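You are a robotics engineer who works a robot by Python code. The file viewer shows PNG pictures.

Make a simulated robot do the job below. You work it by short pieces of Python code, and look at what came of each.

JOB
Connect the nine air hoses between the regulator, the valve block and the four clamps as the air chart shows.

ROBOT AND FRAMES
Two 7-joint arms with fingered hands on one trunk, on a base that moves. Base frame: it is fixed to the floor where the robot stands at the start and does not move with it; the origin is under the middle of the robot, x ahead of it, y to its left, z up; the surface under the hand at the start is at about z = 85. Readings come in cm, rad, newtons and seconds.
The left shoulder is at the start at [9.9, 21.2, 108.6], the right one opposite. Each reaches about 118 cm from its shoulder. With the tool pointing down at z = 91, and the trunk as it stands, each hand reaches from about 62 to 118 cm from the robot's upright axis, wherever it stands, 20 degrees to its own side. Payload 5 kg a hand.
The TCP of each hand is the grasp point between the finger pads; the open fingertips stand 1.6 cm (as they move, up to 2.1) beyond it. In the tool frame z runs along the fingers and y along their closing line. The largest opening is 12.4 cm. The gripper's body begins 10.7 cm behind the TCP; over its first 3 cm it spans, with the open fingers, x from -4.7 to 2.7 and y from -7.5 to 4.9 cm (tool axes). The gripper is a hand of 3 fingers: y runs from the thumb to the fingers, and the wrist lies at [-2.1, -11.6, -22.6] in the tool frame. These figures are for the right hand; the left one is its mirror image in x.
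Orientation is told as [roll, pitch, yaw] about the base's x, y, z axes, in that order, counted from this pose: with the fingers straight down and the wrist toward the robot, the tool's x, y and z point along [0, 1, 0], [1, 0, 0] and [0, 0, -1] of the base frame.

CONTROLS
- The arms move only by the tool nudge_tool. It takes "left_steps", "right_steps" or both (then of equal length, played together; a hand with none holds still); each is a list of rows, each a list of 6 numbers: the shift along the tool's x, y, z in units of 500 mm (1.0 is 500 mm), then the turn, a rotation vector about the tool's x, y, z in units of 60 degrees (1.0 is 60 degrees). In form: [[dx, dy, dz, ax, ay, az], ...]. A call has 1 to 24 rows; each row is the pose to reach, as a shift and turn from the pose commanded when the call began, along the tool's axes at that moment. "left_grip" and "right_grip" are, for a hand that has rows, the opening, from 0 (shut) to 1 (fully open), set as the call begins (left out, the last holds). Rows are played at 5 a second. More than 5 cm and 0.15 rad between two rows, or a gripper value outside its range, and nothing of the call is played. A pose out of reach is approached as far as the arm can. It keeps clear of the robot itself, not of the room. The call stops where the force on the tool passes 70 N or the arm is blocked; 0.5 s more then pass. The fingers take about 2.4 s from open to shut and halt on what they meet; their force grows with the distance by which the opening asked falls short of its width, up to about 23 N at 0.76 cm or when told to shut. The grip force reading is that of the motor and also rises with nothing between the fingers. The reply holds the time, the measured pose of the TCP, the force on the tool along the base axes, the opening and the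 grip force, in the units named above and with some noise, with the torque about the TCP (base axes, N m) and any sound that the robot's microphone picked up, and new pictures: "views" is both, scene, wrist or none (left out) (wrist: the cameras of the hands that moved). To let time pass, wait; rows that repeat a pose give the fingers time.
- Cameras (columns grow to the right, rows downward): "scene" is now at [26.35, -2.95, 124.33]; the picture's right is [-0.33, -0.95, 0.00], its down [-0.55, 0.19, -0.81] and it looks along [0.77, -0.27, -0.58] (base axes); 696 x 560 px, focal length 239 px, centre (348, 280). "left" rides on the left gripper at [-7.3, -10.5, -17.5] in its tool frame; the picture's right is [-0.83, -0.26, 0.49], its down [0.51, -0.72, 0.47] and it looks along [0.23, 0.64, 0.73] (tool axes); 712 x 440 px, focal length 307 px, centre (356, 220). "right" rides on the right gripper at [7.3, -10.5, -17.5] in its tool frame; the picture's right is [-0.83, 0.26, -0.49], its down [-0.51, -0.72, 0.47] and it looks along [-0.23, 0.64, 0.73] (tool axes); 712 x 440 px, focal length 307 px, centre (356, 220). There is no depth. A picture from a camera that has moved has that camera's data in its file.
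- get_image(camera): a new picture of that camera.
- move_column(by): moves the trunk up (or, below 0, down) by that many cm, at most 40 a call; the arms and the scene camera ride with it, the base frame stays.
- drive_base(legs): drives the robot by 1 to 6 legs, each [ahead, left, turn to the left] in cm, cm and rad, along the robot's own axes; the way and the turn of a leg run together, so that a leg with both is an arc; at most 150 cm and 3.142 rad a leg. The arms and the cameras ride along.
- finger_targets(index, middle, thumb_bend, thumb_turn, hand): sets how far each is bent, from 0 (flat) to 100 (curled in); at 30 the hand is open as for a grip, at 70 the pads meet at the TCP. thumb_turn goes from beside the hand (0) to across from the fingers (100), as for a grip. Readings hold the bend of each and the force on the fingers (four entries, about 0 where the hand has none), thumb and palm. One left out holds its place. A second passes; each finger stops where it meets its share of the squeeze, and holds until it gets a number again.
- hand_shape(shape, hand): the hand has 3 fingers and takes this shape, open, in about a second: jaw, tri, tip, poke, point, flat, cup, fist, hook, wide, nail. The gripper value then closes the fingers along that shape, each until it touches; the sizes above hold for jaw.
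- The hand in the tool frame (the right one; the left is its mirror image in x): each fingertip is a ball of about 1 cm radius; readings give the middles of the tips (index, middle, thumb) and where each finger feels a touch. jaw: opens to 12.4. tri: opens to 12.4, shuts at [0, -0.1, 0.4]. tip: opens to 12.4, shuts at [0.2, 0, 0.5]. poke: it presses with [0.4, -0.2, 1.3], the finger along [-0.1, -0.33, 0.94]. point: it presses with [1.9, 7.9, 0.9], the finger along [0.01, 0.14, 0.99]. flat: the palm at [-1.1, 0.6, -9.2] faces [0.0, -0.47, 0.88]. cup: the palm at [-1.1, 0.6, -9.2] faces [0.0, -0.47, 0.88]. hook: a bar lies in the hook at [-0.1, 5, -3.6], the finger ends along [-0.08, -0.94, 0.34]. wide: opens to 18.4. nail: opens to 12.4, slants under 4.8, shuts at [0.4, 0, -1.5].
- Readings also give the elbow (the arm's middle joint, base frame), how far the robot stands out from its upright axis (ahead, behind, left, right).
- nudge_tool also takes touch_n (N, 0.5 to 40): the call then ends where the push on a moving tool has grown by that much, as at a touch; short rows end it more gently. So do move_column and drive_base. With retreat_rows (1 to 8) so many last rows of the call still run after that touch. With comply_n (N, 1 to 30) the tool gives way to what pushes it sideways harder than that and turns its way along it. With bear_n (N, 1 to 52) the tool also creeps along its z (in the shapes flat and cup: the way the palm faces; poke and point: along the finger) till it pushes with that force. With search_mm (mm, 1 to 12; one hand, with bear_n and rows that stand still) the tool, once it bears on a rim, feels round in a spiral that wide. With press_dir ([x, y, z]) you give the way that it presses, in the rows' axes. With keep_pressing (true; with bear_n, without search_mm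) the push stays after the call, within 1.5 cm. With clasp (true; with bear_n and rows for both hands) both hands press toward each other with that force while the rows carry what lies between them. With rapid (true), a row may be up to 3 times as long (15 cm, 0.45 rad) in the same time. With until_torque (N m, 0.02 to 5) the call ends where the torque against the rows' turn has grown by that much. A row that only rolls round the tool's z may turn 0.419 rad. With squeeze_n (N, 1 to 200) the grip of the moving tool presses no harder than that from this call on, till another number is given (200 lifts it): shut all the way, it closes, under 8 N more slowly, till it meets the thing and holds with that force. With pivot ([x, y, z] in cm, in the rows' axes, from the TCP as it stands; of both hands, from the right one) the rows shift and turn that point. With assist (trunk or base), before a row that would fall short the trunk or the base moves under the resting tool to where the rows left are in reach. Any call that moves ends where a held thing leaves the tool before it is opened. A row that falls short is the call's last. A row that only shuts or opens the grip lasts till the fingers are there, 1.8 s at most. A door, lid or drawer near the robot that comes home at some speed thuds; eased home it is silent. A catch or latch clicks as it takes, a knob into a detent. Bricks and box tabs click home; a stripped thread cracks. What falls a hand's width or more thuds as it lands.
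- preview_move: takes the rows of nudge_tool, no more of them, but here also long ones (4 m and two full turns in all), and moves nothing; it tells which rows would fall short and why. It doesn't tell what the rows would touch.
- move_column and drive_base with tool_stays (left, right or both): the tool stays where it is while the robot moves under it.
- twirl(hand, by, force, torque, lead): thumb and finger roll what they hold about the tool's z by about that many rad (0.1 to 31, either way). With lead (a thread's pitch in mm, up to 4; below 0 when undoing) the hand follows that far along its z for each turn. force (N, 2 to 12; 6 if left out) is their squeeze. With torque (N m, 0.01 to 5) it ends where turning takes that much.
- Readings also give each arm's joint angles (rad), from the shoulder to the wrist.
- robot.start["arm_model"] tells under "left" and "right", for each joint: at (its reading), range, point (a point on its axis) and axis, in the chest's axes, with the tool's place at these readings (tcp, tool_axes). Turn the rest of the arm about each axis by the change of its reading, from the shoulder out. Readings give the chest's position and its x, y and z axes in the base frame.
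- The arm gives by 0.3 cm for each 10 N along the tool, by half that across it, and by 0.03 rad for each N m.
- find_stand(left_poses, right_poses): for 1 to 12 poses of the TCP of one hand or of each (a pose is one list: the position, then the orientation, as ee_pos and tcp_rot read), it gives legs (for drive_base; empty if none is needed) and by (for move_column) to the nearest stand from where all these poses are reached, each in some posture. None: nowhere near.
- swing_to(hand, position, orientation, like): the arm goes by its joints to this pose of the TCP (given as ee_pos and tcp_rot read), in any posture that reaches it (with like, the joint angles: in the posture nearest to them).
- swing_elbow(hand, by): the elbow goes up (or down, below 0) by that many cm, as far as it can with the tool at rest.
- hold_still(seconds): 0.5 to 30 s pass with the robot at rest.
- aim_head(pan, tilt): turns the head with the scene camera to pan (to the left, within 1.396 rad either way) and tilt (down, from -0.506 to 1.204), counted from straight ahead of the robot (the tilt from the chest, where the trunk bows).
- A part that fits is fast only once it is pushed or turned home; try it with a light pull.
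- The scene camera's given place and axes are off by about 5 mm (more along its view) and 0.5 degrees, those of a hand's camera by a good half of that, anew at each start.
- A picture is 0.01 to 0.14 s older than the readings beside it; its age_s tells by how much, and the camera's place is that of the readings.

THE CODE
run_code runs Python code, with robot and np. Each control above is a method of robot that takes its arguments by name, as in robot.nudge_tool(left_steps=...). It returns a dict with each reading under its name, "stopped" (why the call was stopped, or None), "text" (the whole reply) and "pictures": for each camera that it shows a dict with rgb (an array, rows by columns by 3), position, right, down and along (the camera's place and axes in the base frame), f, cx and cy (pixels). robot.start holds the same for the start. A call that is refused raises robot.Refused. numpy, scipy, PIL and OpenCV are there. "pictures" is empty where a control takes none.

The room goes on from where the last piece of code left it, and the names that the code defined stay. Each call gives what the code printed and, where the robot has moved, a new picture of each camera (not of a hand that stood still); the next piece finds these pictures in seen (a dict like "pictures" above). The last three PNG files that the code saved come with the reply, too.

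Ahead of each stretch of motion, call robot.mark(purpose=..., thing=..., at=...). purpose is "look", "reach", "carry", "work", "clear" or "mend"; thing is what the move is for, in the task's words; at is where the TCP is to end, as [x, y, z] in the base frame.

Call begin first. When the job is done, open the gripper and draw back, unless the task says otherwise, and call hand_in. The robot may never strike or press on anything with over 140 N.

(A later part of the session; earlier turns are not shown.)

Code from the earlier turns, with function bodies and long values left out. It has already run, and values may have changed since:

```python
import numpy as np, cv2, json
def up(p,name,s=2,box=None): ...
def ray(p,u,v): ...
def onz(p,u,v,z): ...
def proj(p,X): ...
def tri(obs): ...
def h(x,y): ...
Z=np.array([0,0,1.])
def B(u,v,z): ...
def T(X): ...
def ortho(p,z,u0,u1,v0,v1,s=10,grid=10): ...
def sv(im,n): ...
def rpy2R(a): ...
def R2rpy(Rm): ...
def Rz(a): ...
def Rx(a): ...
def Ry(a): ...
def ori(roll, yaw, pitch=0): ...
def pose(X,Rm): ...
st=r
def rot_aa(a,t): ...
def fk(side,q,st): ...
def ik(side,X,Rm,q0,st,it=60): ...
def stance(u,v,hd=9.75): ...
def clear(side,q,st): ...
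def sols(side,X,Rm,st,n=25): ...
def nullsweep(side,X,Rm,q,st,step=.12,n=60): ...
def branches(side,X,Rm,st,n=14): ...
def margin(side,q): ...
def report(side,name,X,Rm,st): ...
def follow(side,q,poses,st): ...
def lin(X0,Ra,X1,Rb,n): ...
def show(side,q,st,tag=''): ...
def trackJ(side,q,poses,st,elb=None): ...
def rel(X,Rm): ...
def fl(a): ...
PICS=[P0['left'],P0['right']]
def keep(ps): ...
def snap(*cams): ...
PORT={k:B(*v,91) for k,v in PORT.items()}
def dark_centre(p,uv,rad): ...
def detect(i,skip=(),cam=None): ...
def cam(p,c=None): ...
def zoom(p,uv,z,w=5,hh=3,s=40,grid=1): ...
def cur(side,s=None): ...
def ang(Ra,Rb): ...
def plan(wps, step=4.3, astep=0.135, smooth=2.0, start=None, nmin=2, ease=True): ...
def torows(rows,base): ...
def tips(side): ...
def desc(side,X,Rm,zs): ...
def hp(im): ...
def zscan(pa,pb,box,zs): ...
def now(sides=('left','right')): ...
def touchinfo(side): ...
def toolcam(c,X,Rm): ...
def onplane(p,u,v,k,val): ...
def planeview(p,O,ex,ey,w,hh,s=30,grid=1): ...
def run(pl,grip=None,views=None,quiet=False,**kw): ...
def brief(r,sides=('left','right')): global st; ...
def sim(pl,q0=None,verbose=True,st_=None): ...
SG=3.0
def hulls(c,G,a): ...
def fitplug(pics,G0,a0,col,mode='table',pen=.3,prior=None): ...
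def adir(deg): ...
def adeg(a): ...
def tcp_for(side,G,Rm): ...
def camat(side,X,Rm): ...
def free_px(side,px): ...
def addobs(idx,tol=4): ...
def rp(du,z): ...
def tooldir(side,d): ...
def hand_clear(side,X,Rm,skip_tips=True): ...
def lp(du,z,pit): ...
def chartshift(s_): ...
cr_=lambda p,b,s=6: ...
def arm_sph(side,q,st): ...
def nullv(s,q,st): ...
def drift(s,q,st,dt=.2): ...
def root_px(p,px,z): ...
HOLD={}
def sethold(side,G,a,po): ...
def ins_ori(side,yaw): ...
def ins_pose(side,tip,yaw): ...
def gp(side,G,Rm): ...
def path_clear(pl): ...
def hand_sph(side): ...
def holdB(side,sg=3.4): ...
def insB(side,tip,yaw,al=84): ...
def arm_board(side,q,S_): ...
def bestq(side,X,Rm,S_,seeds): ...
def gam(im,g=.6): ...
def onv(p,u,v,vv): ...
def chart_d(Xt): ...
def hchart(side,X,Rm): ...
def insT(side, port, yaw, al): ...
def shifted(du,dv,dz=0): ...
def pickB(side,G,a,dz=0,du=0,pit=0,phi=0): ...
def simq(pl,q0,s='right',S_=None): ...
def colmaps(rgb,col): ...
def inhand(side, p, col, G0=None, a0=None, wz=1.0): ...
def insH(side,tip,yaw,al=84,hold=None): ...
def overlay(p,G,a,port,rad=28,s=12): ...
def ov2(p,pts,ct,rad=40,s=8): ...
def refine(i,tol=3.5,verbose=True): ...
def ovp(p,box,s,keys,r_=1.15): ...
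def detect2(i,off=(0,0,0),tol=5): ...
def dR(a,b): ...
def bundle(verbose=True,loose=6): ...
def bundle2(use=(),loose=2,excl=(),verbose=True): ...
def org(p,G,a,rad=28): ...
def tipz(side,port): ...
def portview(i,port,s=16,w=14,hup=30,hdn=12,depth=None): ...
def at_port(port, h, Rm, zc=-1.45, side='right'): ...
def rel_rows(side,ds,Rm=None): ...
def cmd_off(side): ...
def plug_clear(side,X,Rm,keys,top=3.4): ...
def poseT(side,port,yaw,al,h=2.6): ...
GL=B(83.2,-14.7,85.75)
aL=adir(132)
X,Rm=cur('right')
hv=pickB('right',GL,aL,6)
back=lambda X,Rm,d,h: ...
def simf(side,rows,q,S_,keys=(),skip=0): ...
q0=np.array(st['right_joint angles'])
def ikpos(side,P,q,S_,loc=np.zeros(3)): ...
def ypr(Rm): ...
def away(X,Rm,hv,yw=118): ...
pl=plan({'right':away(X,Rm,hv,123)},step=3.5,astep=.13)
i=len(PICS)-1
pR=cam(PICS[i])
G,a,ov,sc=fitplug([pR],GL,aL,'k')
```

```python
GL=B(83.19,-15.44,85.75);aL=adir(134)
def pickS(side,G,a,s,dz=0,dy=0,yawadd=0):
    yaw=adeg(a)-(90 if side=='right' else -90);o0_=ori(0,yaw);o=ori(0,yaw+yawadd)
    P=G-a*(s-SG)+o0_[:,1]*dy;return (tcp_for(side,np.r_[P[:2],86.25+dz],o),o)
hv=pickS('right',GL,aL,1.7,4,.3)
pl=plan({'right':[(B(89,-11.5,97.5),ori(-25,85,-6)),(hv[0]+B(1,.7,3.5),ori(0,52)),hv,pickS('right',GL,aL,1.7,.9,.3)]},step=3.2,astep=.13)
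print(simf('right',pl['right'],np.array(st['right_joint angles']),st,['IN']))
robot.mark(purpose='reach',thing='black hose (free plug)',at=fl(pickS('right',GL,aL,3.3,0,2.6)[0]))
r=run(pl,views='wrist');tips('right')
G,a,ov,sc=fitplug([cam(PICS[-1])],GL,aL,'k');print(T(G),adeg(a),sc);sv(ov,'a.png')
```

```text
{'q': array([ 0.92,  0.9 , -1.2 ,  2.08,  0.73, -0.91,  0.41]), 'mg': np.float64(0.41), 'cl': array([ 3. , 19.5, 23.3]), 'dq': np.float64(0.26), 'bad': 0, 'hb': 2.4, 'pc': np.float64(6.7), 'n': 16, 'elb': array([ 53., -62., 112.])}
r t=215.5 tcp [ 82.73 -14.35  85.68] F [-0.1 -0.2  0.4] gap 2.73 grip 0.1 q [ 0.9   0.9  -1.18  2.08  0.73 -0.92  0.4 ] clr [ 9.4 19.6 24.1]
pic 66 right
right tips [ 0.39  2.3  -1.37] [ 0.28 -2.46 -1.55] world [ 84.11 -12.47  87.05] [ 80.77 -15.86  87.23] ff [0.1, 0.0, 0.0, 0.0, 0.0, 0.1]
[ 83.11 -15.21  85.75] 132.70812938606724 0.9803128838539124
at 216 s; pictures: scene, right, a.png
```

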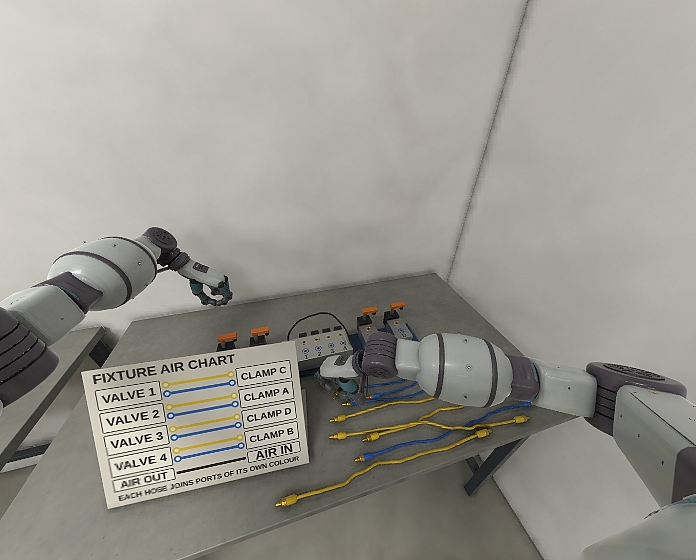

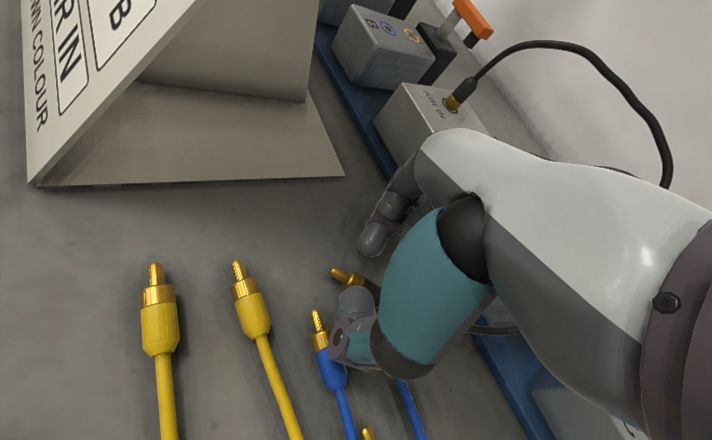

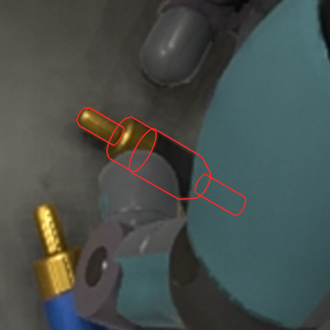

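```python
GL=B(83.13,-15.3,85.75)
pl={'right':[pickS('right',GL,aL,s_,dz,dy,ya) for s_,dz,dy,ya in((1.7,.4,.5,0),(1.7,.3,1.2,0),(1.9,.3,1.9,-3),(2.5,.3,2.5,-6),(3.2,.25,2.6,-9))]}
r=run(pl,views='wrist');tips('right')
G,a,ov,sc=fitplug([cam(PICS[-1])],GL+ori(0,44)[:,1]*2,adir(124),'k');print(T(G),adeg(a),sc);sv(ov,'a.png')
X,Rm=cur('right');print(Rm.T@(G-X),Rm.T@a);up({'rgb':gam(PICS[-1]['rgb'])},'b.png',5,(270,200,440,380))
```

```text
> ['right_touch: [-, -, [-0.14, -3.08, -0.93]]']
r t=217.0 tcp [ 85.58 -13.98  84.92] F [0.  0.6 0.7] gap 2.75 grip 0.0 q [ 0.89  0.84 -1.16  2.04  0.61 -0.99  0.56] clr [ 8.8 17.5 26. ]
pic 67 right
right tips [ 0.39  2.3  -1.37] [ 0.28 -2.46 -1.55] world [ 87.23 -12.34  86.29] [ 83.4  -15.16  86.46] ff [0.0, 0.0, 0.0, 0.0, 0.7, 0.0]
[ 84.91 -14.57  85.75] 127.8466547301823 1.2191953659057617
[-0.1  -0.88 -0.83] [ 1.   -0.05 -0.01]
at 217 s; pictures: scene, right, a.png, b.png
```

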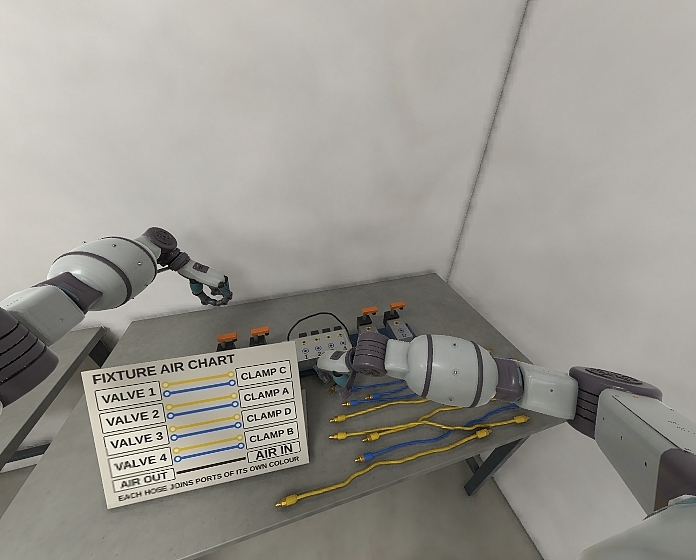

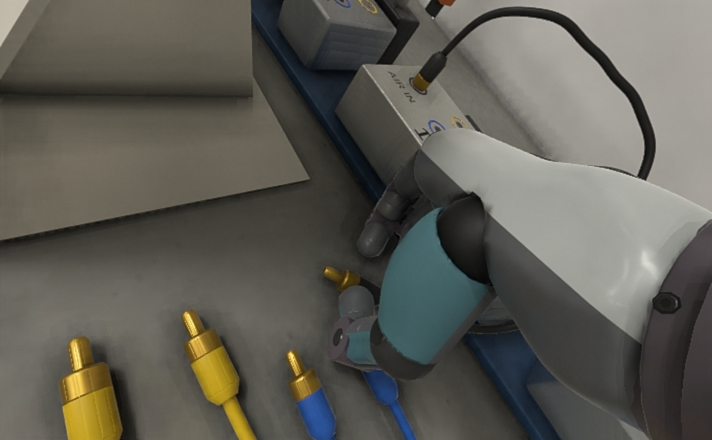

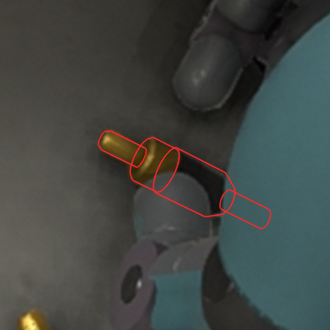

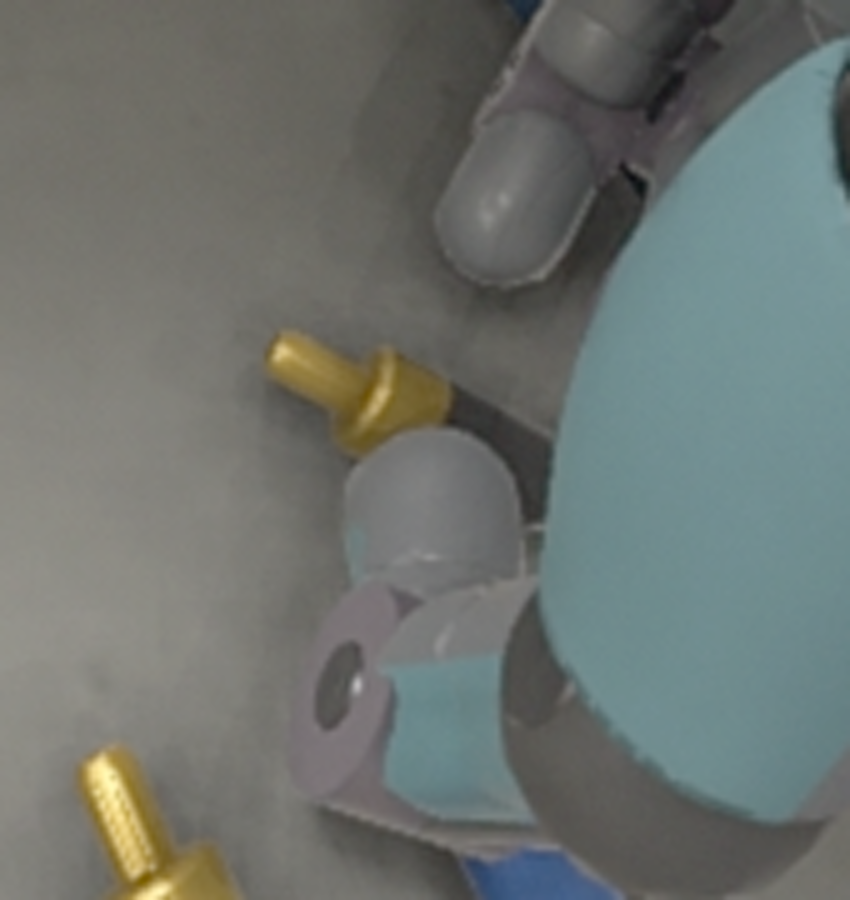

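```python
X,Rm=cur('right');X1=X+Rm@np.array([-.55,.35,0])
r=run({'right':[(X+Rm@np.array([-.2,.3,0]),Rm)]+[(X1,Rm)]*4},grip={'right':0},bear_n=3,squeeze_n=5);tips('right')
X,Rm=cur('right')
r=run({'right':[(X+Z*d,Rm) for d in(.7,1.5,2.4)]},views='wrist');tips('right')
def touch_mid(side):
    t=st.get(side+'_touch')
    if t and t[0] is not None and t[2] is not None: return (np.array(t[0])+np.array(t[2]))/2
def inhand(side,p,col,G0=None,a0=None,wz=1.0,zc=None):
    X,Rm=cur(side);c=cam(p);G_,a_=HOLD[side] if G0 is None else (G0,a0)
    m=touch_mid(side);m=np.array([.3,-.2,-.85]) if m is None else m
    if zc is not None: m[2]=zc
    def prior(G,a):
        g=Rm.T@(G-X);aa=Rm.T@a;d=m-g;d=d-aa*(d@aa)
        return wz*(d@d)*2+1.5*aa[1]**2
    G,a,ov,sc=fitplug([c],X+Rm@G_,Rm@a_,col,mode='3d',prior=prior)
    g=Rm.T@(G-X);aa=Rm.T@a;print('inhand G',g,'a',aa,'tip',g+aa*SG,'touch',m,'score %.2f'%sc);return g,aa,ov
g,aa,ov=inhand('right',PICS[-1],'k',np.array([.5,-.2,-.9]),np.array([1.,0,0]));sv(ov,'a.png')
```

```text
> ['right_mean force: [0.13, 0.33, 0.19]', 'right_touch: [[0.14, 0.07, -0.82], -, [-0.15, -1.31, -0.82]]']
r t=218.8 tcp [ 86.27 -14.25  84.97] F [-1.2 -0.2  0.9] gap 0.76 grip 5.7 q [ 0.89  0.84 -1.15  2.02  0.63 -0.98  0.55] clr [ 8.8 17.6 26.1]
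right tips [ 0.53  0.83 -1.5 ] [ 0.23 -2.09 -1.71] world [ 86.65 -13.33  86.47] [ 84.43 -15.25  86.68] ff [2.4, 0.0, 0.0, 0.0, 2.5, 0.0]
  > ['right_touch: [[0.07, 0.05, -0.78], -, [-0.17, -1.35, -0.62]]']
r t=220.0 tcp [ 86.15 -14.22  87.32] F [ 0.3 -0.1 -0.8] gap 0.4 grip 4.8 q [ 0.92  0.85 -1.14  2.05  0.65 -1.02  0.55] clr [ 9.2 17.8 25.7]
pic 68 right
right tips [ 0.65  0.81 -1.37] [ 0.21 -2.1  -1.64] world [ 86.43 -13.22  88.69] [ 84.3  -15.25  88.96] ff [5.0, 0.0, 0.0, 0.0, 5.3, 0.1]
inhand G [ 0.23 -0.63 -0.77] a [ 1.   -0.05 -0.04] tip [ 3.22 -0.77 -0.9 ] touch [-0.05 -0.65 -0.7 ] score 1.38
at 220 s; pictures: scene, right, a.png
```

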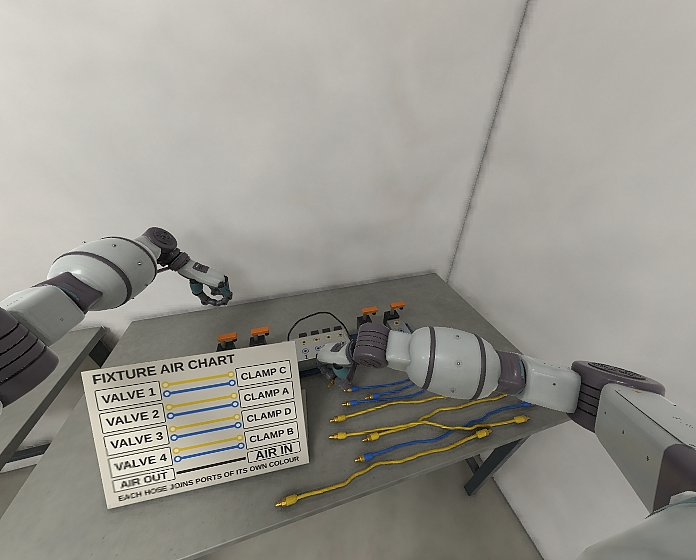

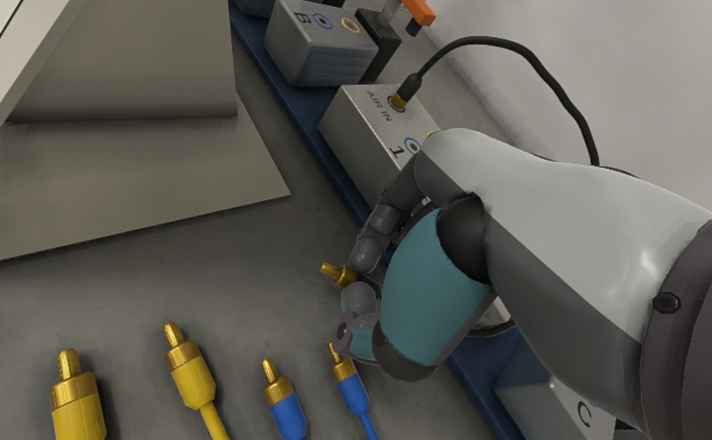

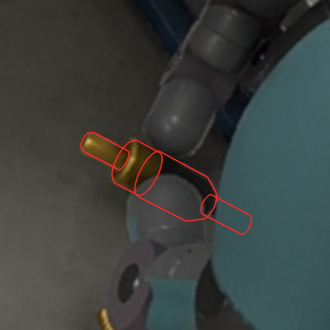

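```python
X,Rm=cur('right');robot.mark(purpose='mend',thing='seat black plug deeper in the pinch',at=fl(X-Z*2.5))
r=run({'right':[(X-Z*d,Rm) for d in(1.2,2.2,2.5,2.5,2.5,2.5)]},bear_n=6,squeeze_n=3);tips('right')
```

```text
> ['right_mean force: [-0.5, -0.57, 8.9]', 'right_touch: [[0.39, 0.12, -0.99], -, [0.23, -1.3, -1.23]]']
r t=221.5 tcp [ 86.15 -14.26  84.68] F [-0.2 -0.5  5.6] gap 0.52 grip 3.3 q [ 0.89  0.83 -1.15  2.02  0.62 -0.98  0.54] clr [ 8.7 17.5 26.3]
right tips [ 0.65  0.81 -1.37] [ 0.3  -2.06 -1.73] world [ 86.44 -13.26  86.05] [ 84.29 -15.19  86.41] ff [5.9, 0.1, 0.0, 0.0, 6.6, 0.0]
at 221 s; pictures: scene, right
```

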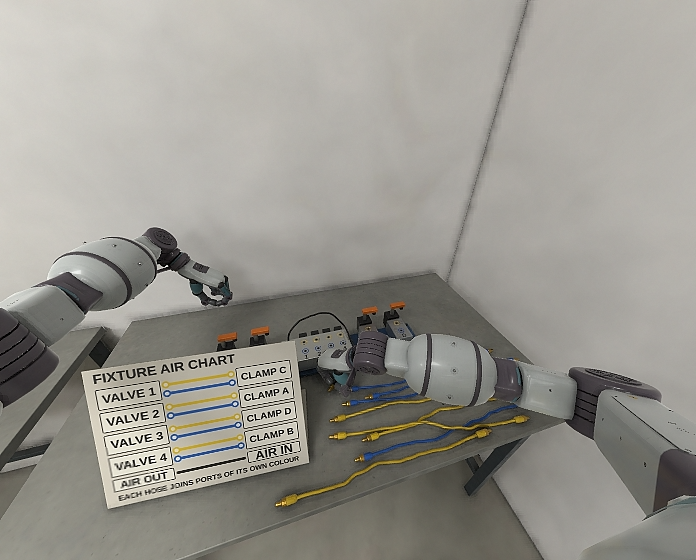

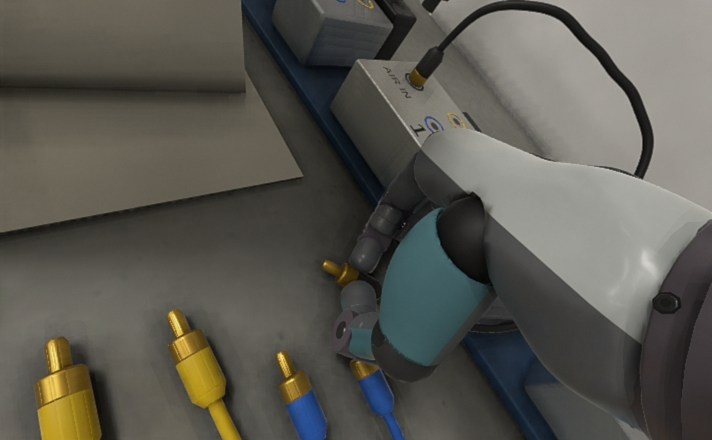

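```python
X,Rm=cur('right');q0=np.array(st['right_joint angles']);qL=np.array(st['left_joint angles']);XL,RL=cur('left')
HOLD['right']=(np.array([.25,-.6,-.85]),np.array([1.,-.03,0]))
def track_drive(side,q,X,Rm,du,dv=0,S0=None):
    for k in np.linspace(0,1,8)[1:]:
        S_=shifted(du*k,dv*k);q=drift(side,q,S_);q,ok=ik(side,X,Rm,q,S_)
    return q,ok
M1=(B(89,-15,99),ori(-35,100))
p1=plan({'right':[(X+Z*4,Rm),(B(87,-15,95),ori(-10,65)),M1]},step=3,astep=.11);s1=simf('right',p1['right'],q0,st,['IN']);print(s1)
for du in(12,15):
    S2=shifted(du,0);ql,ok=track_drive('left',qL,XL,RL,du);print('left',ql,ok,np.round(clear('left',ql,S2),1),T(fk('left',ql,S2)[2][3]))
    qr,ok=track_drive('right',s1['q'],*M1,du);print('right',qr,ok,np.round(clear('right',qr,S2),1))
    for al,yaw in((66,138),(66,142),(70,134)):
        XO,RO=insH('right',PORT['OUT']+Z*1.5,yaw,al)
        p2=plan({'right':[(B(93.5,-6,101),ori(-50,128)),(B(95.3,3,100),ori(-al+4,yaw)),(B(97,14,98.5),RO),(XO+Z*1,RO),(XO,RO)]},start={'right':M1},step=3,astep=.11)
        s2=simf('right',p2['right'],qr,S2,['IN']);print(du,al,yaw,s2)
        s3=simf('right',[(XO-Z*1.2,RO),(XO-Z*2.3-RO[:,2]*1.0,RO)],s2['q'],S2,['IN']);print('      in:',s3)
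```

```text
{'q': array([ 1.19,  1.01, -1.27,  2.1 ,  1.27, -0.69, -0.94]), 'mg': np.float64(0.41), 'cl': array([ 5.1, 17.7, 20.9]), 'dq': np.float64(0.13), 'bad': 0, 'hb': 0.7, 'pc': 9, 'n': 16, 'elb': array([ 55., -65., 121.])}
left [ 1.49  0.8  -1.38  1.3   2.   -1.27 -1.32] True [ 23.3  11.  104.3] [ 77.45  48.12 126.49]
right [ 1.08  1.14 -1.27  2.38  1.   -0.68 -0.69] True [ 5.2 24.3 17.4]
12 66 138 {'q': array([ 1.15,  0.25, -1.44,  1.64,  1.44, -0.37, -1.82]), 'mg': np.float64(0.14), 'cl': array([ 2.5,  2.5, 17.6]), 'dq': np.float64(0.2), 'bad': 0, 'hb': 2.9, 'pc': np.float64(4.2), 'n': 20, 'elb': array([ 81., -35., 108.])}
      in: {'q': array([ 1.12,  0.26, -1.45,  1.64,  1.46, -0.36, -1.86]), 'mg': np.float64(0.65), 'cl': array([ 1.6,  2.8, 50.4]), 'dq': np.float64(0.04), 'bad': 0, 'hb': 1.0, 'pc': np.float64(9.0), 'n': 2, 'elb': array([ 80., -35., 108.])}
12 66 142 {'q': array([ 1.14,  0.25, -1.42,  1.61,  1.64, -0.43, -2.04]), 'mg': np.float64(0.14), 'cl': array([ 2.7,  3.3, 17.6]), 'dq': np.float64(0.2), 'bad': 0, 'hb': 2.9, 'pc': np.float64(3.0), 'n': 20, 'elb': array([ 81., -34., 108.])}
      in: {'q': array([ 1.11,  0.26, -1.42,  1.61,  1.66, -0.42, -2.08]), 'mg': np.float64(0.64), 'cl': array([ 1.8,  3.7, 50.7]), 'dq': np.float64(0.04), 'bad': 0, 'hb': 1.0, 'pc': np.float64(8.4), 'n': 2, 'elb': array([ 80., -35., 107.])}
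12 70 134 {'q': array([ 1.06,  0.26, -1.39,  1.68,  1.2 , -0.33, -1.68]), 'mg': np.float64(0.14), 'cl': array([ 2.2,  1.5, 17.6]), 'dq': np.float64(0.2), 'bad': 0, 'hb': 1.7, 'pc': np.float64(4.9), 'n': 20, 'elb': array([ 79., -35., 105.])}
      in: {'q': array([ 1.05,  0.27, -1.41,  1.67,  1.21, -0.31, -1.71]), 'mg': np.float64(0.66), 'cl': array([ 1. ,  1.9, 50.1]), 'dq': np.float64(0.03), 'bad': 0, 'hb': 0.1, 'pc': np.float64(8.8), 'n': 2, 'elb': array([ 78., -36., 105.])}
left [ 1.48  0.86 -1.38  1.41  1.99 -1.24 -1.28] True [ 23.3  12.1 104.3] [ 78.44  50.19 126.61]
right [ 1.04  1.17 -1.27  2.44  0.93 -0.69 -0.64] True [ 5.2 24.3 16.8]
15 66 138 {'q': array([ 1.12,  0.27, -1.45,  1.71,  1.28, -0.37, -1.67]), 'mg': np.float64(0.08), 'cl': array([ 2.5,  3.3, 16.9]), 'dq': np.float64(0.2), 'bad': 0, 'hb': 2.9, 'pc': np.float64(4.2), 'n': 20, 'elb': array([ 83., -35., 108.])}
      in: {'q': array([ 1.1 ,  0.28, -1.47,  1.71,  1.29, -0.35, -1.7 ]), 'mg': np.float64(0.67), 'cl': array([ 1.6,  3.7, 49.7]), 'dq': np.float64(0.03), 'bad': 0, 'hb': 1.0, 'pc': np.float64(9.0), 'n': 2, 'elb': array([ 83., -36., 107.])}
15 66 142 {'q': array([ 1.16,  0.27, -1.48,  1.68,  1.53, -0.38, -1.9 ]), 'mg': np.float64(0.08), 'cl': array([ 2.7,  4.2, 16.9]), 'dq': np.float64(0.2), 'bad': 0, 'hb': 2.9, 'pc': np.float64(3.0), 'n': 20, 'elb': array([ 84., -35., 109.])}
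      in: {'q': array([ 1.13,  0.28, -1.48,  1.68,  1.55, -0.37, -1.95]), 'mg': np.float64(0.66), 'cl': array([ 1.8,  4.6, 49.8]), 'dq': np.float64(0.04), 'bad': 0, 'hb': 1.0, 'pc': np.float64(8.4), 'n': 2, 'elb': array([ 83., -36., 108.])}
15 70 134 {'q': array([ 1.01,  0.26, -1.36,  1.75,  1.05, -0.37, -1.57]), 'mg': np.float64(0.08), 'cl': array([ 2.2,  2.2, 16.9]), 'dq': np.float64(0.2), 'bad': 0, 'hb': 1.7, 'pc': np.float64(4.9), 'n': 20, 'elb': array([ 80., -35., 104.])}
      in: {'q': array([ 0.99,  0.28, -1.38,  1.74,  1.05, -0.34, -1.6 ]), 'mg': np.float64(0.67), 'cl': array([ 1. ,  2.5, 49.7]), 'dq': np.float64(0.02), 'bad': 0, 'hb': 0.1, 'pc': np.float64(8.8), 'n': 2, 'elb': array([ 79., -36., 103.])}
at 221 s; pictures: none, as the robot has not moved
```

```python
for P_,yaw,roll in(((115.5,19.4,100),-96,2),((115.5,23,100),-108,2),((114.5,24,100),-110,0),((115,25,100),-104,0)):
    c=camat('left',B(*P_),ori(roll,yaw));print(P_,yaw,T(c['position']).round(),{k:[proj(c,PORT[k]+Z*h).round().tolist() for h in(0,6)] for k in('OUT','bA','b1','b4','bC')})
PARK=(B(115,24.5,100),ori(0,-107))
M1=(B(92.5,-10,101),ori(-46,120))
p1=plan({'right':[(X+Z*4,Rm),(B(87,-15,95),ori(-10,65)),(B(90,-14,100),ori(-32,98)),M1],'left':[(XL,RL)]+lin(XL,RL,*PARK,3)},step=3,astep=.11)
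q1=sim(p1);path_clear(p1);S2=shifted(15,0)
for s_,M_ in(('left',PARK),('right',M1)):
    q_,ok=track_drive(s_,q1[s_],*M_,15);print(s_,q_,ok,np.round(clear(s_,q_,S2),1),T(fk(s_,q_,S2)[2][3]))
```

```text
(115.5, 19.4, 100) -96 [109.  30. 117.] {'OUT': [[718.0, 282.0], [762.0, 240.0]], 'bA': [[598.0, 169.0], [603.0, 117.0]], 'b1': [[434.0, 67.0], [418.0, 27.0]], 'b4': [[394.0, 42.0], [376.0, 6.0]], 'bC': [[370.0, 27.0], [352.0, -5.0]]}
(115.5, 23, 100) -108 [111.  35. 117.] {'OUT': [[615.0, 197.0], [624.0, 147.0]], 'bA': [[517.0, 135.0], [507.0, 88.0]], 'b1': [[375.0, 82.0], [355.0, 48.0]], 'b4': [[337.0, 68.0], [317.0, 39.0]], 'bC': [[314.0, 59.0], [295.0, 33.0]]}
(114.5, 24, 100) -110 [111.  36. 117.] {'OUT': [[581.0, 202.0], [585.0, 155.0]], 'bA': [[492.0, 144.0], [481.0, 100.0]], 'b1': [[359.0, 92.0], [339.0, 60.0]], 'b4': [[323.0, 78.0], [303.0, 49.0]], 'bC': [[300.0, 69.0], [281.0, 43.0]]}
(115, 25, 100) -104 [110.  37. 117.] {'OUT': [[592.0, 206.0], [599.0, 159.0]], 'bA': [[509.0, 139.0], [500.0, 93.0]], 'b1': [[380.0, 76.0], [362.0, 42.0]], 'b4': [[345.0, 59.0], [327.0, 29.0]], 'bC': [[323.0, 48.0], [305.0, 21.0]]}
sim right 19 rows bad 0 minclr [ 3.6 17.7 22.2] low 100.5 mg 0.43 dq 0.19 q [ 1.19  0.91 -1.23  1.95  1.68 -0.68 -1.63] elb [ 58. -62. 119.]
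sim left 19 rows bad 2 minclr [ 23.3   8.9 104.1] low 115.8 mg 0.12 dq 0.10 q [ 1.61  0.28 -1.4   0.16  2.01 -1.71 -1.99] elb [ 77.  26. 129.]
  arm-arm 32.2
  hand-board right (1.8, 6, 0)
  hand-board left (9.0, 0, 0)
left [ 1.48  0.85 -1.37  1.28  2.04 -1.43 -1.52] True [ 25.3  12.7 108.9] [ 78.87  49.76 126.55]
right [ 1.1   1.09 -1.28  2.32  1.36 -0.57 -1.31] True [ 3.6 23.  18.6] [ 65.97 -67.05 121.03]
at 221 s; pictures: none, as the robot has not moved
```

```python
robot.mark(purpose='carry',thing='black hose plug to AIR OUT',at=fl(insH('right',PORT['OUT']+Z*1.5,141,66)[0]))
p1=plan({'right':[(X+Z*4,Rm),(B(87,-15,95),ori(-10,65)),(B(90,-14,100),ori(-32,98)),M1]},step=3,astep=.11)
run({'right':p1['right'][:2]},squeeze_n=6,quiet=True);tips('right');print(st['right_touch'],st['right_finger_gap'])
r=run({'right':p1['right'][2:]},grip={'right':0},squeeze_n=8,views='wrist');tips('right');print(r['right_torque'])
g,aa,ov=inhand('right',PICS[-1],'k');sv(ov,'a.png')
snap('left');up({'rgb':gam(PICS[-1]['rgb'])},'b.png',3,(260,0,712,260));up({'rgb':gam(robot.get_image(camera='scene')['pictures']['scene']['rgb'])},'c.png',6,(260,270,450,420))
```

```text
right tips [ 0.65  0.81 -1.37] [ 0.32 -1.99 -1.55] world [ 86.27 -13.18  88.71] [ 84.18 -15.07  88.89] ff [6.8, 0.1, 0.0, 0.0, 6.9, 0.0]
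[[0.25, 0.04, -0.64], None, [0.09, -1.28, -0.92]] 0.34
  > ['right_touch: [[0.37, 0.15, -0.79], -, [0.21, -1.31, -0.93]]']
r t=226.1 tcp [ 92.59 -10.12 101.05] F [ 1.  -0.7 -1.3] gap 0.32 grip 8.3 q [ 1.19  0.92 -1.23  1.95  1.68 -0.68 -1.64] clr [ 3.9 22.7 23.6]
pic 69 right
right tips [ 0.62  0.8  -1.36] [ 0.32 -1.99 -1.55] world [ 90.97 -10.13 101.54] [ 92.43 -12.51 101.89] ff [8.3, 0.1, 0.0, 0.0, 8.6, 0.0]
[0.01, -0.02, -0.02]
inhand G [ 0.22 -0.68 -0.83] a [ 1.   -0.09  0.01] tip [ 3.21 -0.96 -0.81] touch [ 0.29 -0.58 -0.86] score 1.39
pic 70 left
at 226 s; pictures: scene, right, a.png, b.png, c.png
```

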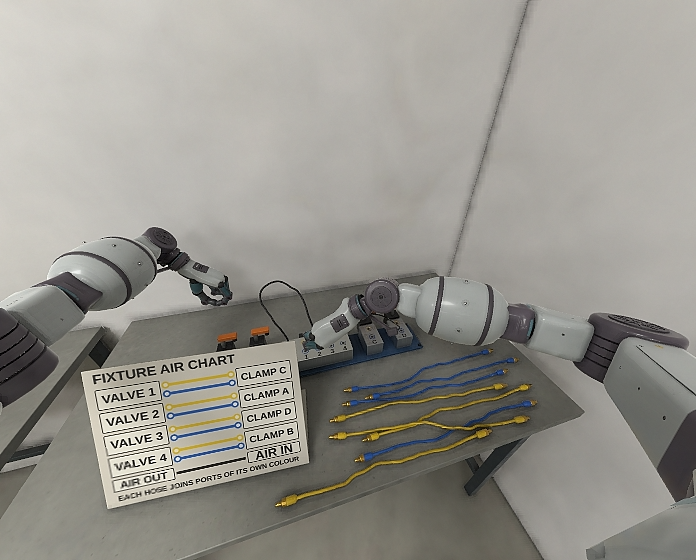

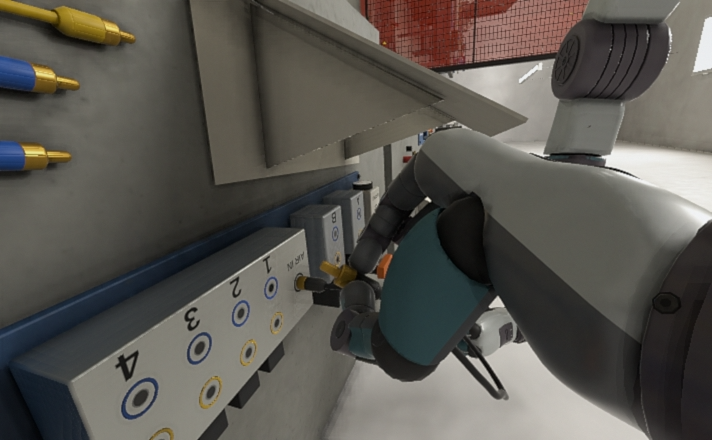

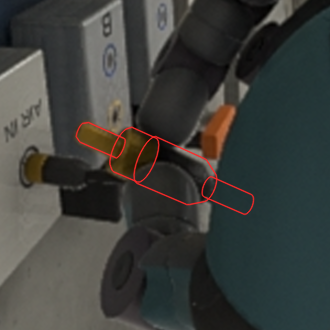

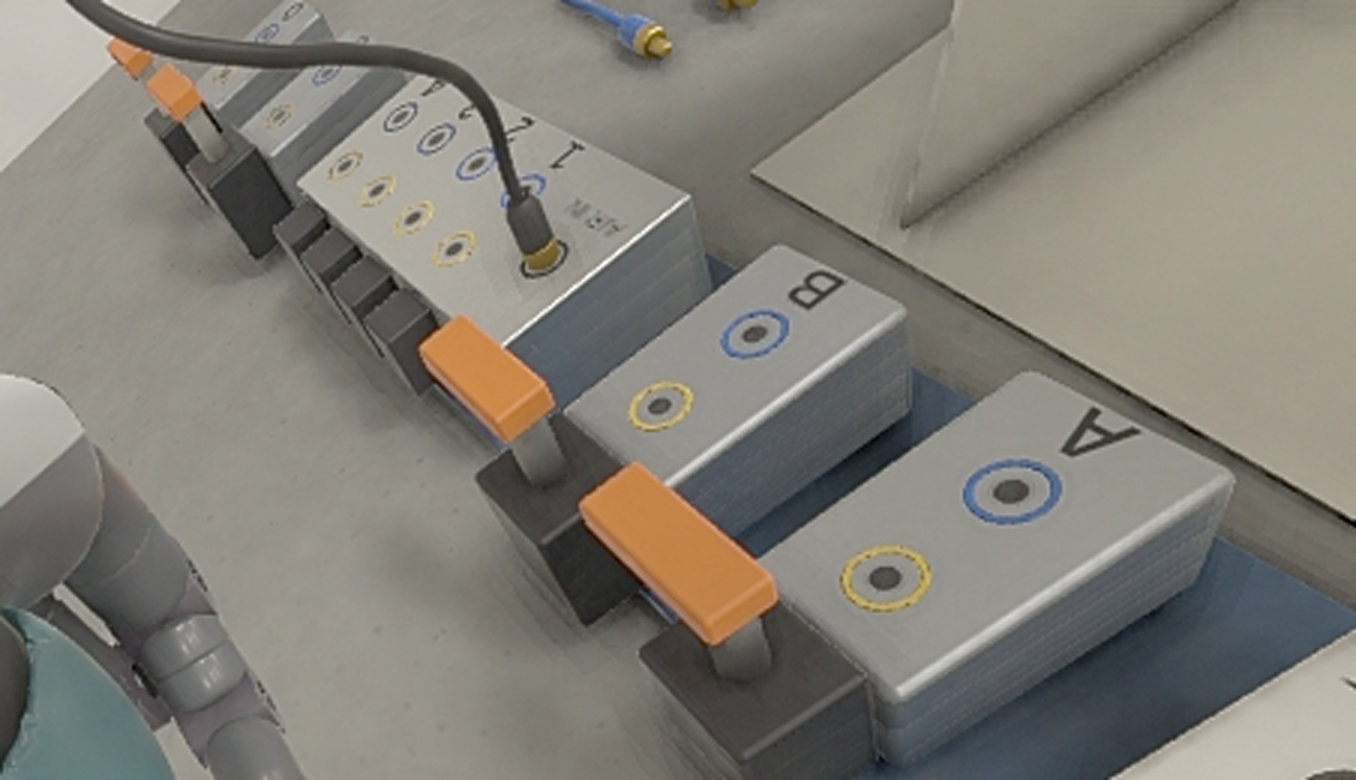

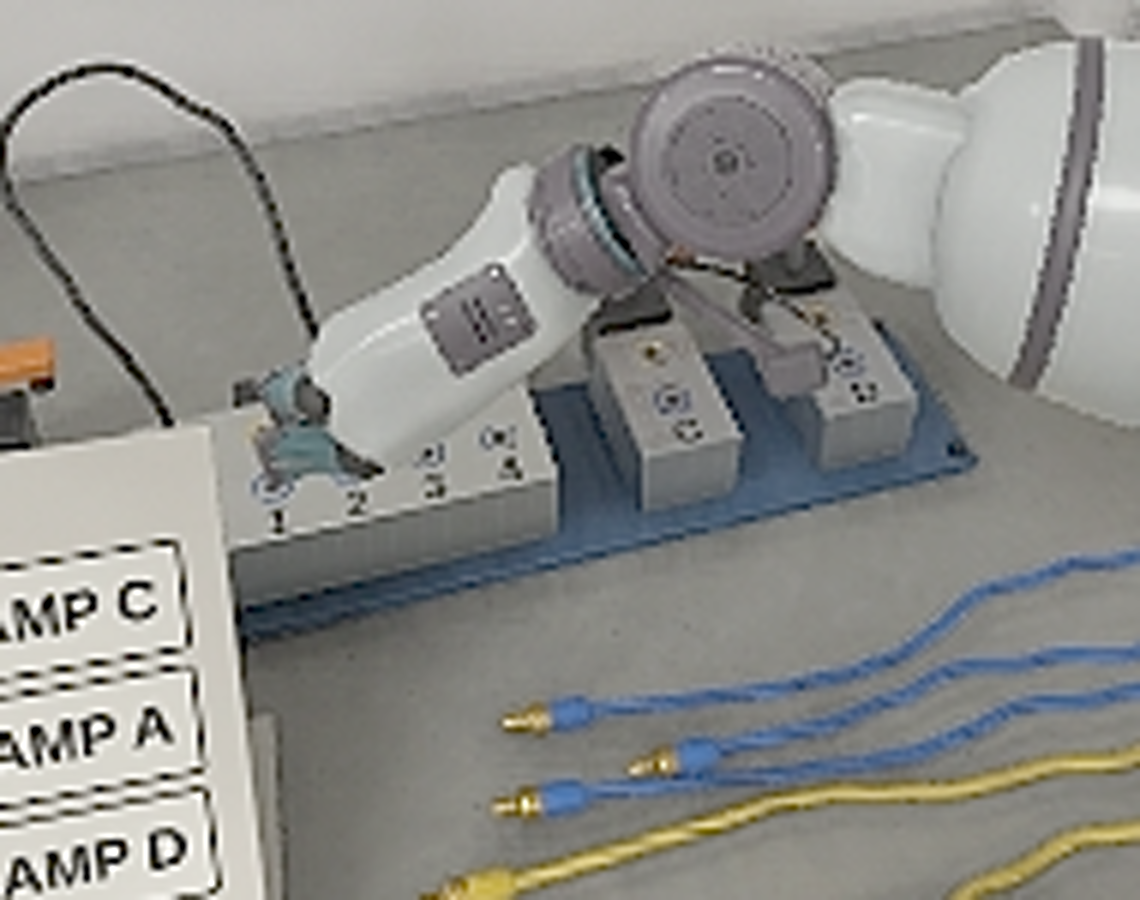

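```python
r=robot.drive_base(legs=[[15,0,0]],tool_stays='both');brief(r);print(r['robot x, y, heading'],r.get('right_touch'),r['chest position']);print(T(cmd_off('right')),T(cmd_off('left')))
```

```text
> ['right_touch: [[0.24, 0.02, -0.7], -, [0.03, -1.31, -0.95]]']
l t=230.2 tcp [115.27  19.54 100.11] F [ 0.2 -0.1  0.2] gap 0.0 grip 9.5 q [ 1.47  0.86 -1.38  1.41  1.98 -1.24 -1.28] clr [ 23.1  12.  104.3]
r t=230.2 tcp [ 92.3   -9.99 101.19] F [-0.2  0.3 -0.6] gap 0.35 grip 7.9 q [ 1.09  1.09 -1.27  2.32  1.36 -0.58 -1.32] clr [ 3.5 23.  18.6]
[43.32, 2.44, 0.165] [[0.24, 0.02, -0.7], None, [0.03, -1.31, -0.95]] [43.91, 2.43, 136.33]
[ 0.01 -0.06 -0.12] [-0.01 -0.13 -0.04]
at 230 s; pictures: scene
```

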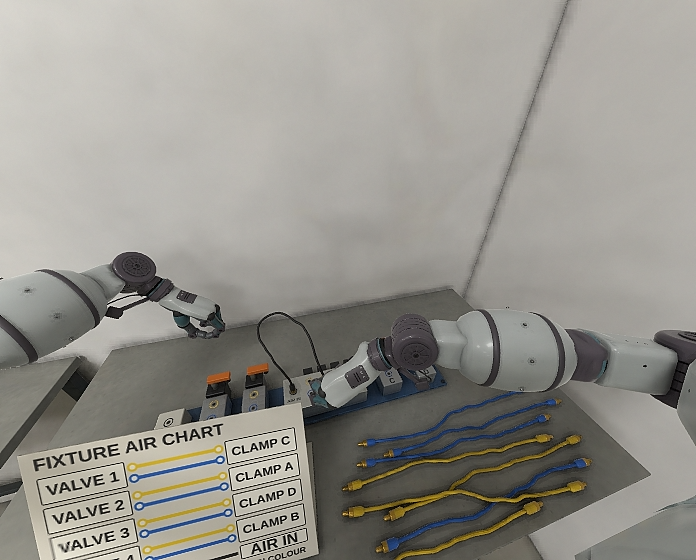

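```python
snap('left','right');
for i in(len(PICS)-2,len(PICS)-1):
    c=cam(PICS[i]);o=detect(i,cam=cam);d=np.array([x[2]-proj(c,PORT[x[1]]) for x in o]);print(i,len(o),np.median(d,0));refine(i,5)
g,aa,ov=inhand('right',PICS[-1],'k');HOLD['right']=(g,np.array([1,-.05,0]))
XO,RO=insH('right',PORT['OUT']+Z*1.6,141,66);XL,RL=cur('left')
p2=plan({'right':[(B(94,-4,101),ori(-53,130)),(B(95.5,4,100),ori(-62,140)),(B(97,14,98.5),RO),(XO+Z*1,RO),(XO,RO)],'left':lin(XL,RL,*PARK,4)+[PARK]},step=3,astep=.11)
sim(p2);print(simf('right',p2['right'],np.array(st['right_joint angles']),st,['IN']))
for x in p2['right']: print(T(x[0]).round(1),round(hchart('right',*x),1),hand_clear('right',*x),round(plug_clear('right',*x,['IN'],9),1),T(x[0]+x[1]@(g+aa*SG)).round(1))
```

```text
pic 71 left
pic 72 right
71 12 [-0.33 -0.94]
refine 71 [ 0.66  0.34 -0.68  0.05  0.15  0.87] [('y1', [0.0, -0.0]), ('y2', [-0.1, 0.1]), ('y3', [-0.1, 0.1]), ('y4', [0.1, 0.0]), ('b2', [-0.0, -0.1]), ('b3', [0.0, -0.1]), ('b4', [-0.0, -0.0]), ('yC', [0.1, 0.0]), ('yA', [-0.0, 0.1]), ('bA', [-0.1, -0.0]), ('yB', [0.1, 0.1]), ('bB', [0.1, -0.1])]
72 9 [ 0.19 -2.13]
refine 72 [ 1.62  1.16 -0.84 -0.89 -0.35 -0.18] [('y1', [0.1, 0.0]), ('y2', [0.0, -0.0]), ('y3', [0.1, -0.1]), ('b1', [-0.1, 0.1]), ('b2', [-0.1, 0.1]), ('b3', [-0.0, 0.0]), ('b4', [0.0, -0.0]), ('yB', [-0.1, 0.0]), ('bB', [0.0, 0.0])]
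inhand G [ 0.34 -0.66 -0.83] a [ 1.   -0.04 -0.02] tip [ 3.34 -0.77 -0.9 ] touch [ 0.14 -0.65 -0.82] score 1.50
sim right 17 rows bad 0 minclr [ 2.4  3.7 19. ] low 94.2 mg 0.20 dq 0.15 q [ 1.09  0.25 -1.4   1.69  1.43 -0.44 -1.86] elb [ 82. -35. 106.]
sim left 17 rows bad 0 minclr [ 23.3  12.  104.5] low 115.8 mg 0.57 dq 0.03 q [ 1.48  0.85 -1.37  1.28  2.04 -1.43 -1.52] elb [ 79.  50. 127.]
  arm-arm 12.8
{'q': array([ 1.09,  0.25, -1.4 ,  1.69,  1.43, -0.44, -1.86]), 'mg': np.float64(0.2), 'cl': array([ 2.4,  3.7, 19. ]), 'dq': np.float64(0.15), 'bad': 0, 'hb': 3.1, 'pc': np.float64(3.4), 'n': 17, 'elb': array([ 82., -35., 106.])}
[ 92.5  -9.3 101.2] 3.2 (9.0, 0, 0) 8.2 [ 90.4 -11.5  99.3]
[ 93.   -7.4 101.1] 2.8 (9.0, 0, 0) 6.8 [91.1 -9.7 99.2]
[ 93.8  -4.7 101. ] 2.8 (9.0, 0, 0) 4.9 [92.1 -7.  98.9]
[ 94.4  -2.  100.7] 2.4 (9.0, 0, 0) 2.6 [92.9 -4.3 98.5]
[ 94.9   0.8 100.4] 2.8 (9.0, 0, 0) 1.2 [93.7 -1.5 98. ]
[ 95.4   3.6 100. ] 3.3 (7.8, 9, 7) 0.2 [94.4  1.2 97.6]
[95.8  6.3 99.7] 3.3 (6.3, 9, 7) 0.9 [94.9  4.  97.1]
[96.3  9.1 99.2] 3.8 (5.6, 9, 7) 2.2 [95.4  6.8 96.6]
[96.7 11.9 98.8] 4.3 (5.0, 9, 7) 3.2 [95.9  9.6 96.2]
[97.  14.6 98.4] 5.5 (4.4, 9, 7) 4.0 [96.2 12.5 95.8]
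[97.3 17.4 98.1] 5.8 (3.9, 9, 4) 2.3 [96.5 15.2 95.4]
[97.5 20.2 97.7] 6.1 (3.5, 9, 4) 2.0 [96.7 18.  95. ]
[97.7 23.  97.3] 6.3 (3.2, 9, 4) 3.3 [96.9 20.8 94.6]
[97.9 25.8 97. ] 4.7 (3.1, 9, 4) 4.9 [97.1 23.6 94.3]
[98.1 28.5 96.5] 3.2 (3.8, 10, 4) 6.1 [97.3 26.3 93.8]
[98.2 30.  95.8] 2.8 (3.5, 17, 5) 6.8 [97.4 27.8 93.1]
[98.2 30.2 95.4] 2.7 (3.1, 17, 5) 6.8 [97.4 28.1 92.7]
at 230 s; pictures: none, as the robot has not moved
```

```python
robot.mark(purpose='carry',thing='black hose plug to AIR OUT',at=fl(XO))
r=run(p2);tips('right');print(r['right_torque'])
snap('left','right');pR=PICS[-1];cL=refine(len(PICS)-2)
g,aa,ov=inhand('right',pR,'k')
X,Rm=cur('right');G=X+Rm@g;a=Rm@aa;print('own: tip-port',T(G+a*SG-PORT['OUT']),T(a))
sv(np.hstack([overlay(cL,G,a,PORT['OUT'],42,8),overlay(pR,G,a,PORT['OUT'],42,8)]),'a.png')
```

```text
> ['right_touch: [[0.1, 0.06, -0.68], -, [0.43, -1.25, -0.93]]']
r t=234.1 tcp [98.28 29.95 95.3 ] F [ 0.4 -4.1 -0.7] gap 0.29 grip 8.4 q [ 1.08  0.26 -1.39  1.69  1.44 -0.45 -1.87] clr [ 2.8  4.1 50.5]
l t=234.1 tcp [114.99  24.46 100.05] F [-0.6 -0.2 -0.2] gap 0.0 grip 9.6 q [ 1.47  0.85 -1.35  1.28  2.03 -1.44 -1.52] clr [ 25.3  12.3 108.7]
right tips [ 0.62  0.85 -1.29] [ 0.18 -2.01 -1.66] world [96.72 29.37 95.26] [98.85 27.45 95.82] ff [10.9, 0.1, 0.1, 0.1, 11.2, 0.1]
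[0.01, 0.0, 0.23]
pic 73 left
pic 74 right
refine 73 [ 0.75 -0.64 -0.64 -0.76 -0.09  0.13] [('y1', [0.0, -0.1]), ('y2', [-0.0, -0.0]), ('y3', [0.1, -0.1]), ('y4', [0.2, -0.1]), ('b2', [0.1, -0.1]), ('b3', [0.1, -0.1]), ('b4', [0.0, -0.2]), ('yC', [0.1, -0.0]), ('bC', [-0.7, 0.3]), ('yD', [0.2, -0.2]), ('bD', [-0.4, 0.6]), ('yA', [-0.4, 0.7]), ('yB', [-0.2, 0.4]), ('bB', [0.1, 0.2]), ('OUT', [0.1, -0.7])]
inhand G [ 0.58 -0.45 -0.55] a [0.71 0.21 0.67] tip [2.71 0.18 1.46] touch [ 0.27 -0.59 -0.81] score 0.00
own: tip-port [0.78 2.13 1.17] [ 0.04  0.38 -0.92]
at 234 s; pictures: scene, right, left, a.png
```

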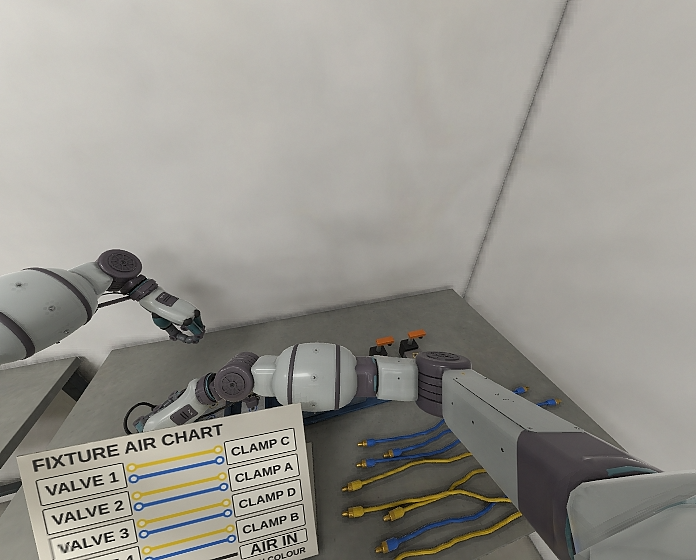

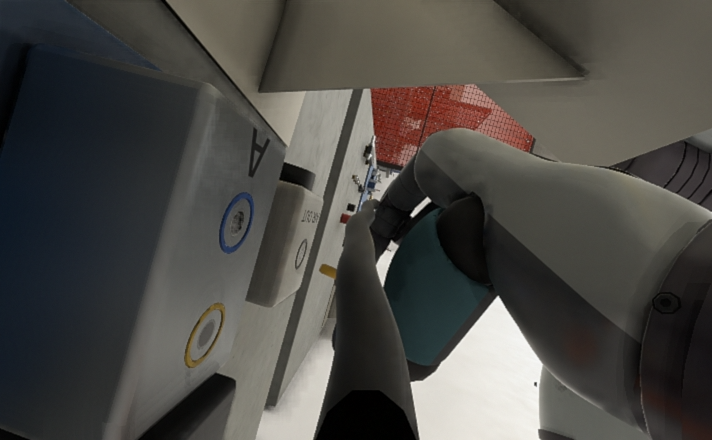

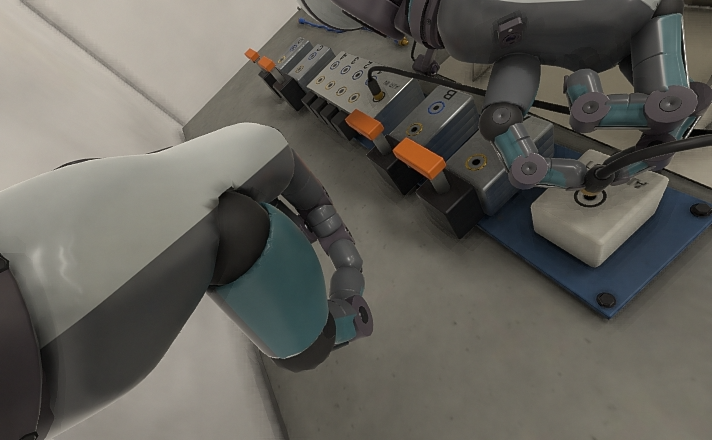

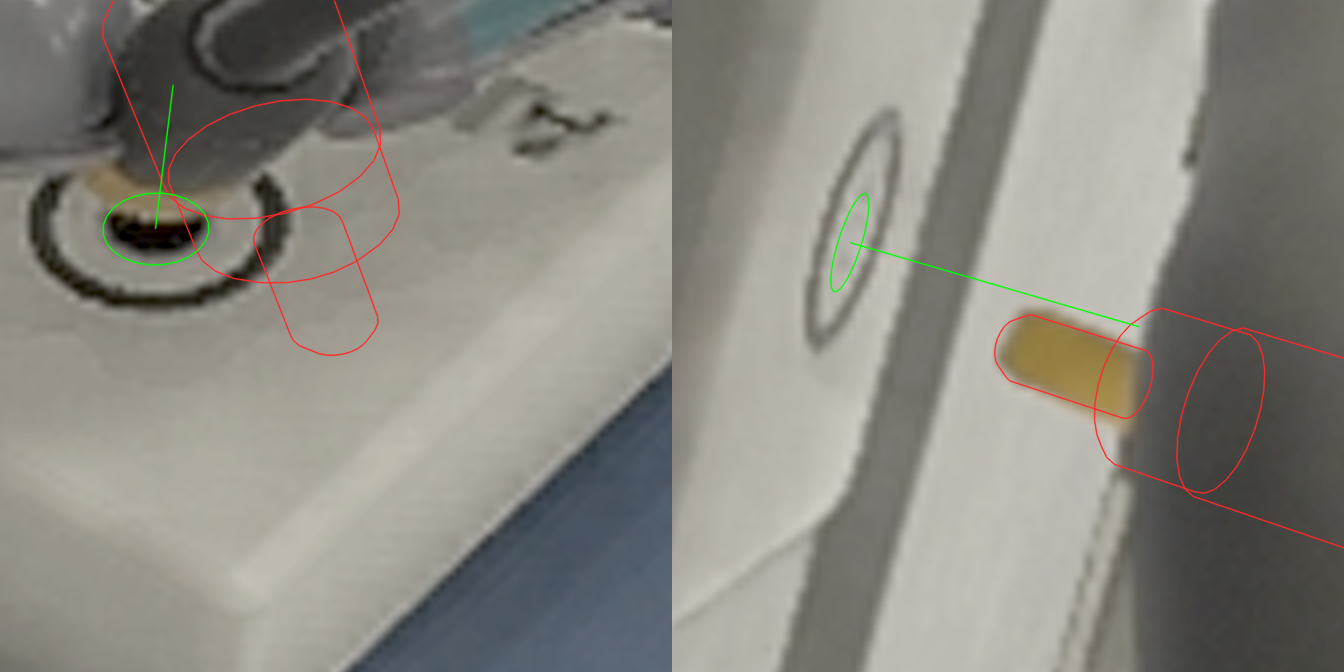

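```python
up({'rgb':gam(PICS[73]['rgb'])},'a.png',4,(340,0,712,260))
SC=robot.get_image(camera='scene')['pictures']['scene'];up({'rgb':gam(SC['rgb'])},'b.png',7,(110,330,310,450))
up({'rgb':gam(PICS[74]['rgb'])},'c.png',3,(200,100,560,440))
print(T(np.array(st['right_wrist_force'])),T(np.array(st['right_torque'])))
```

```text
[ 0.41 -4.13 -0.7 ] [ 0.01 -0.    0.23]
at 234 s; pictures: a.png, b.png, c.png
```

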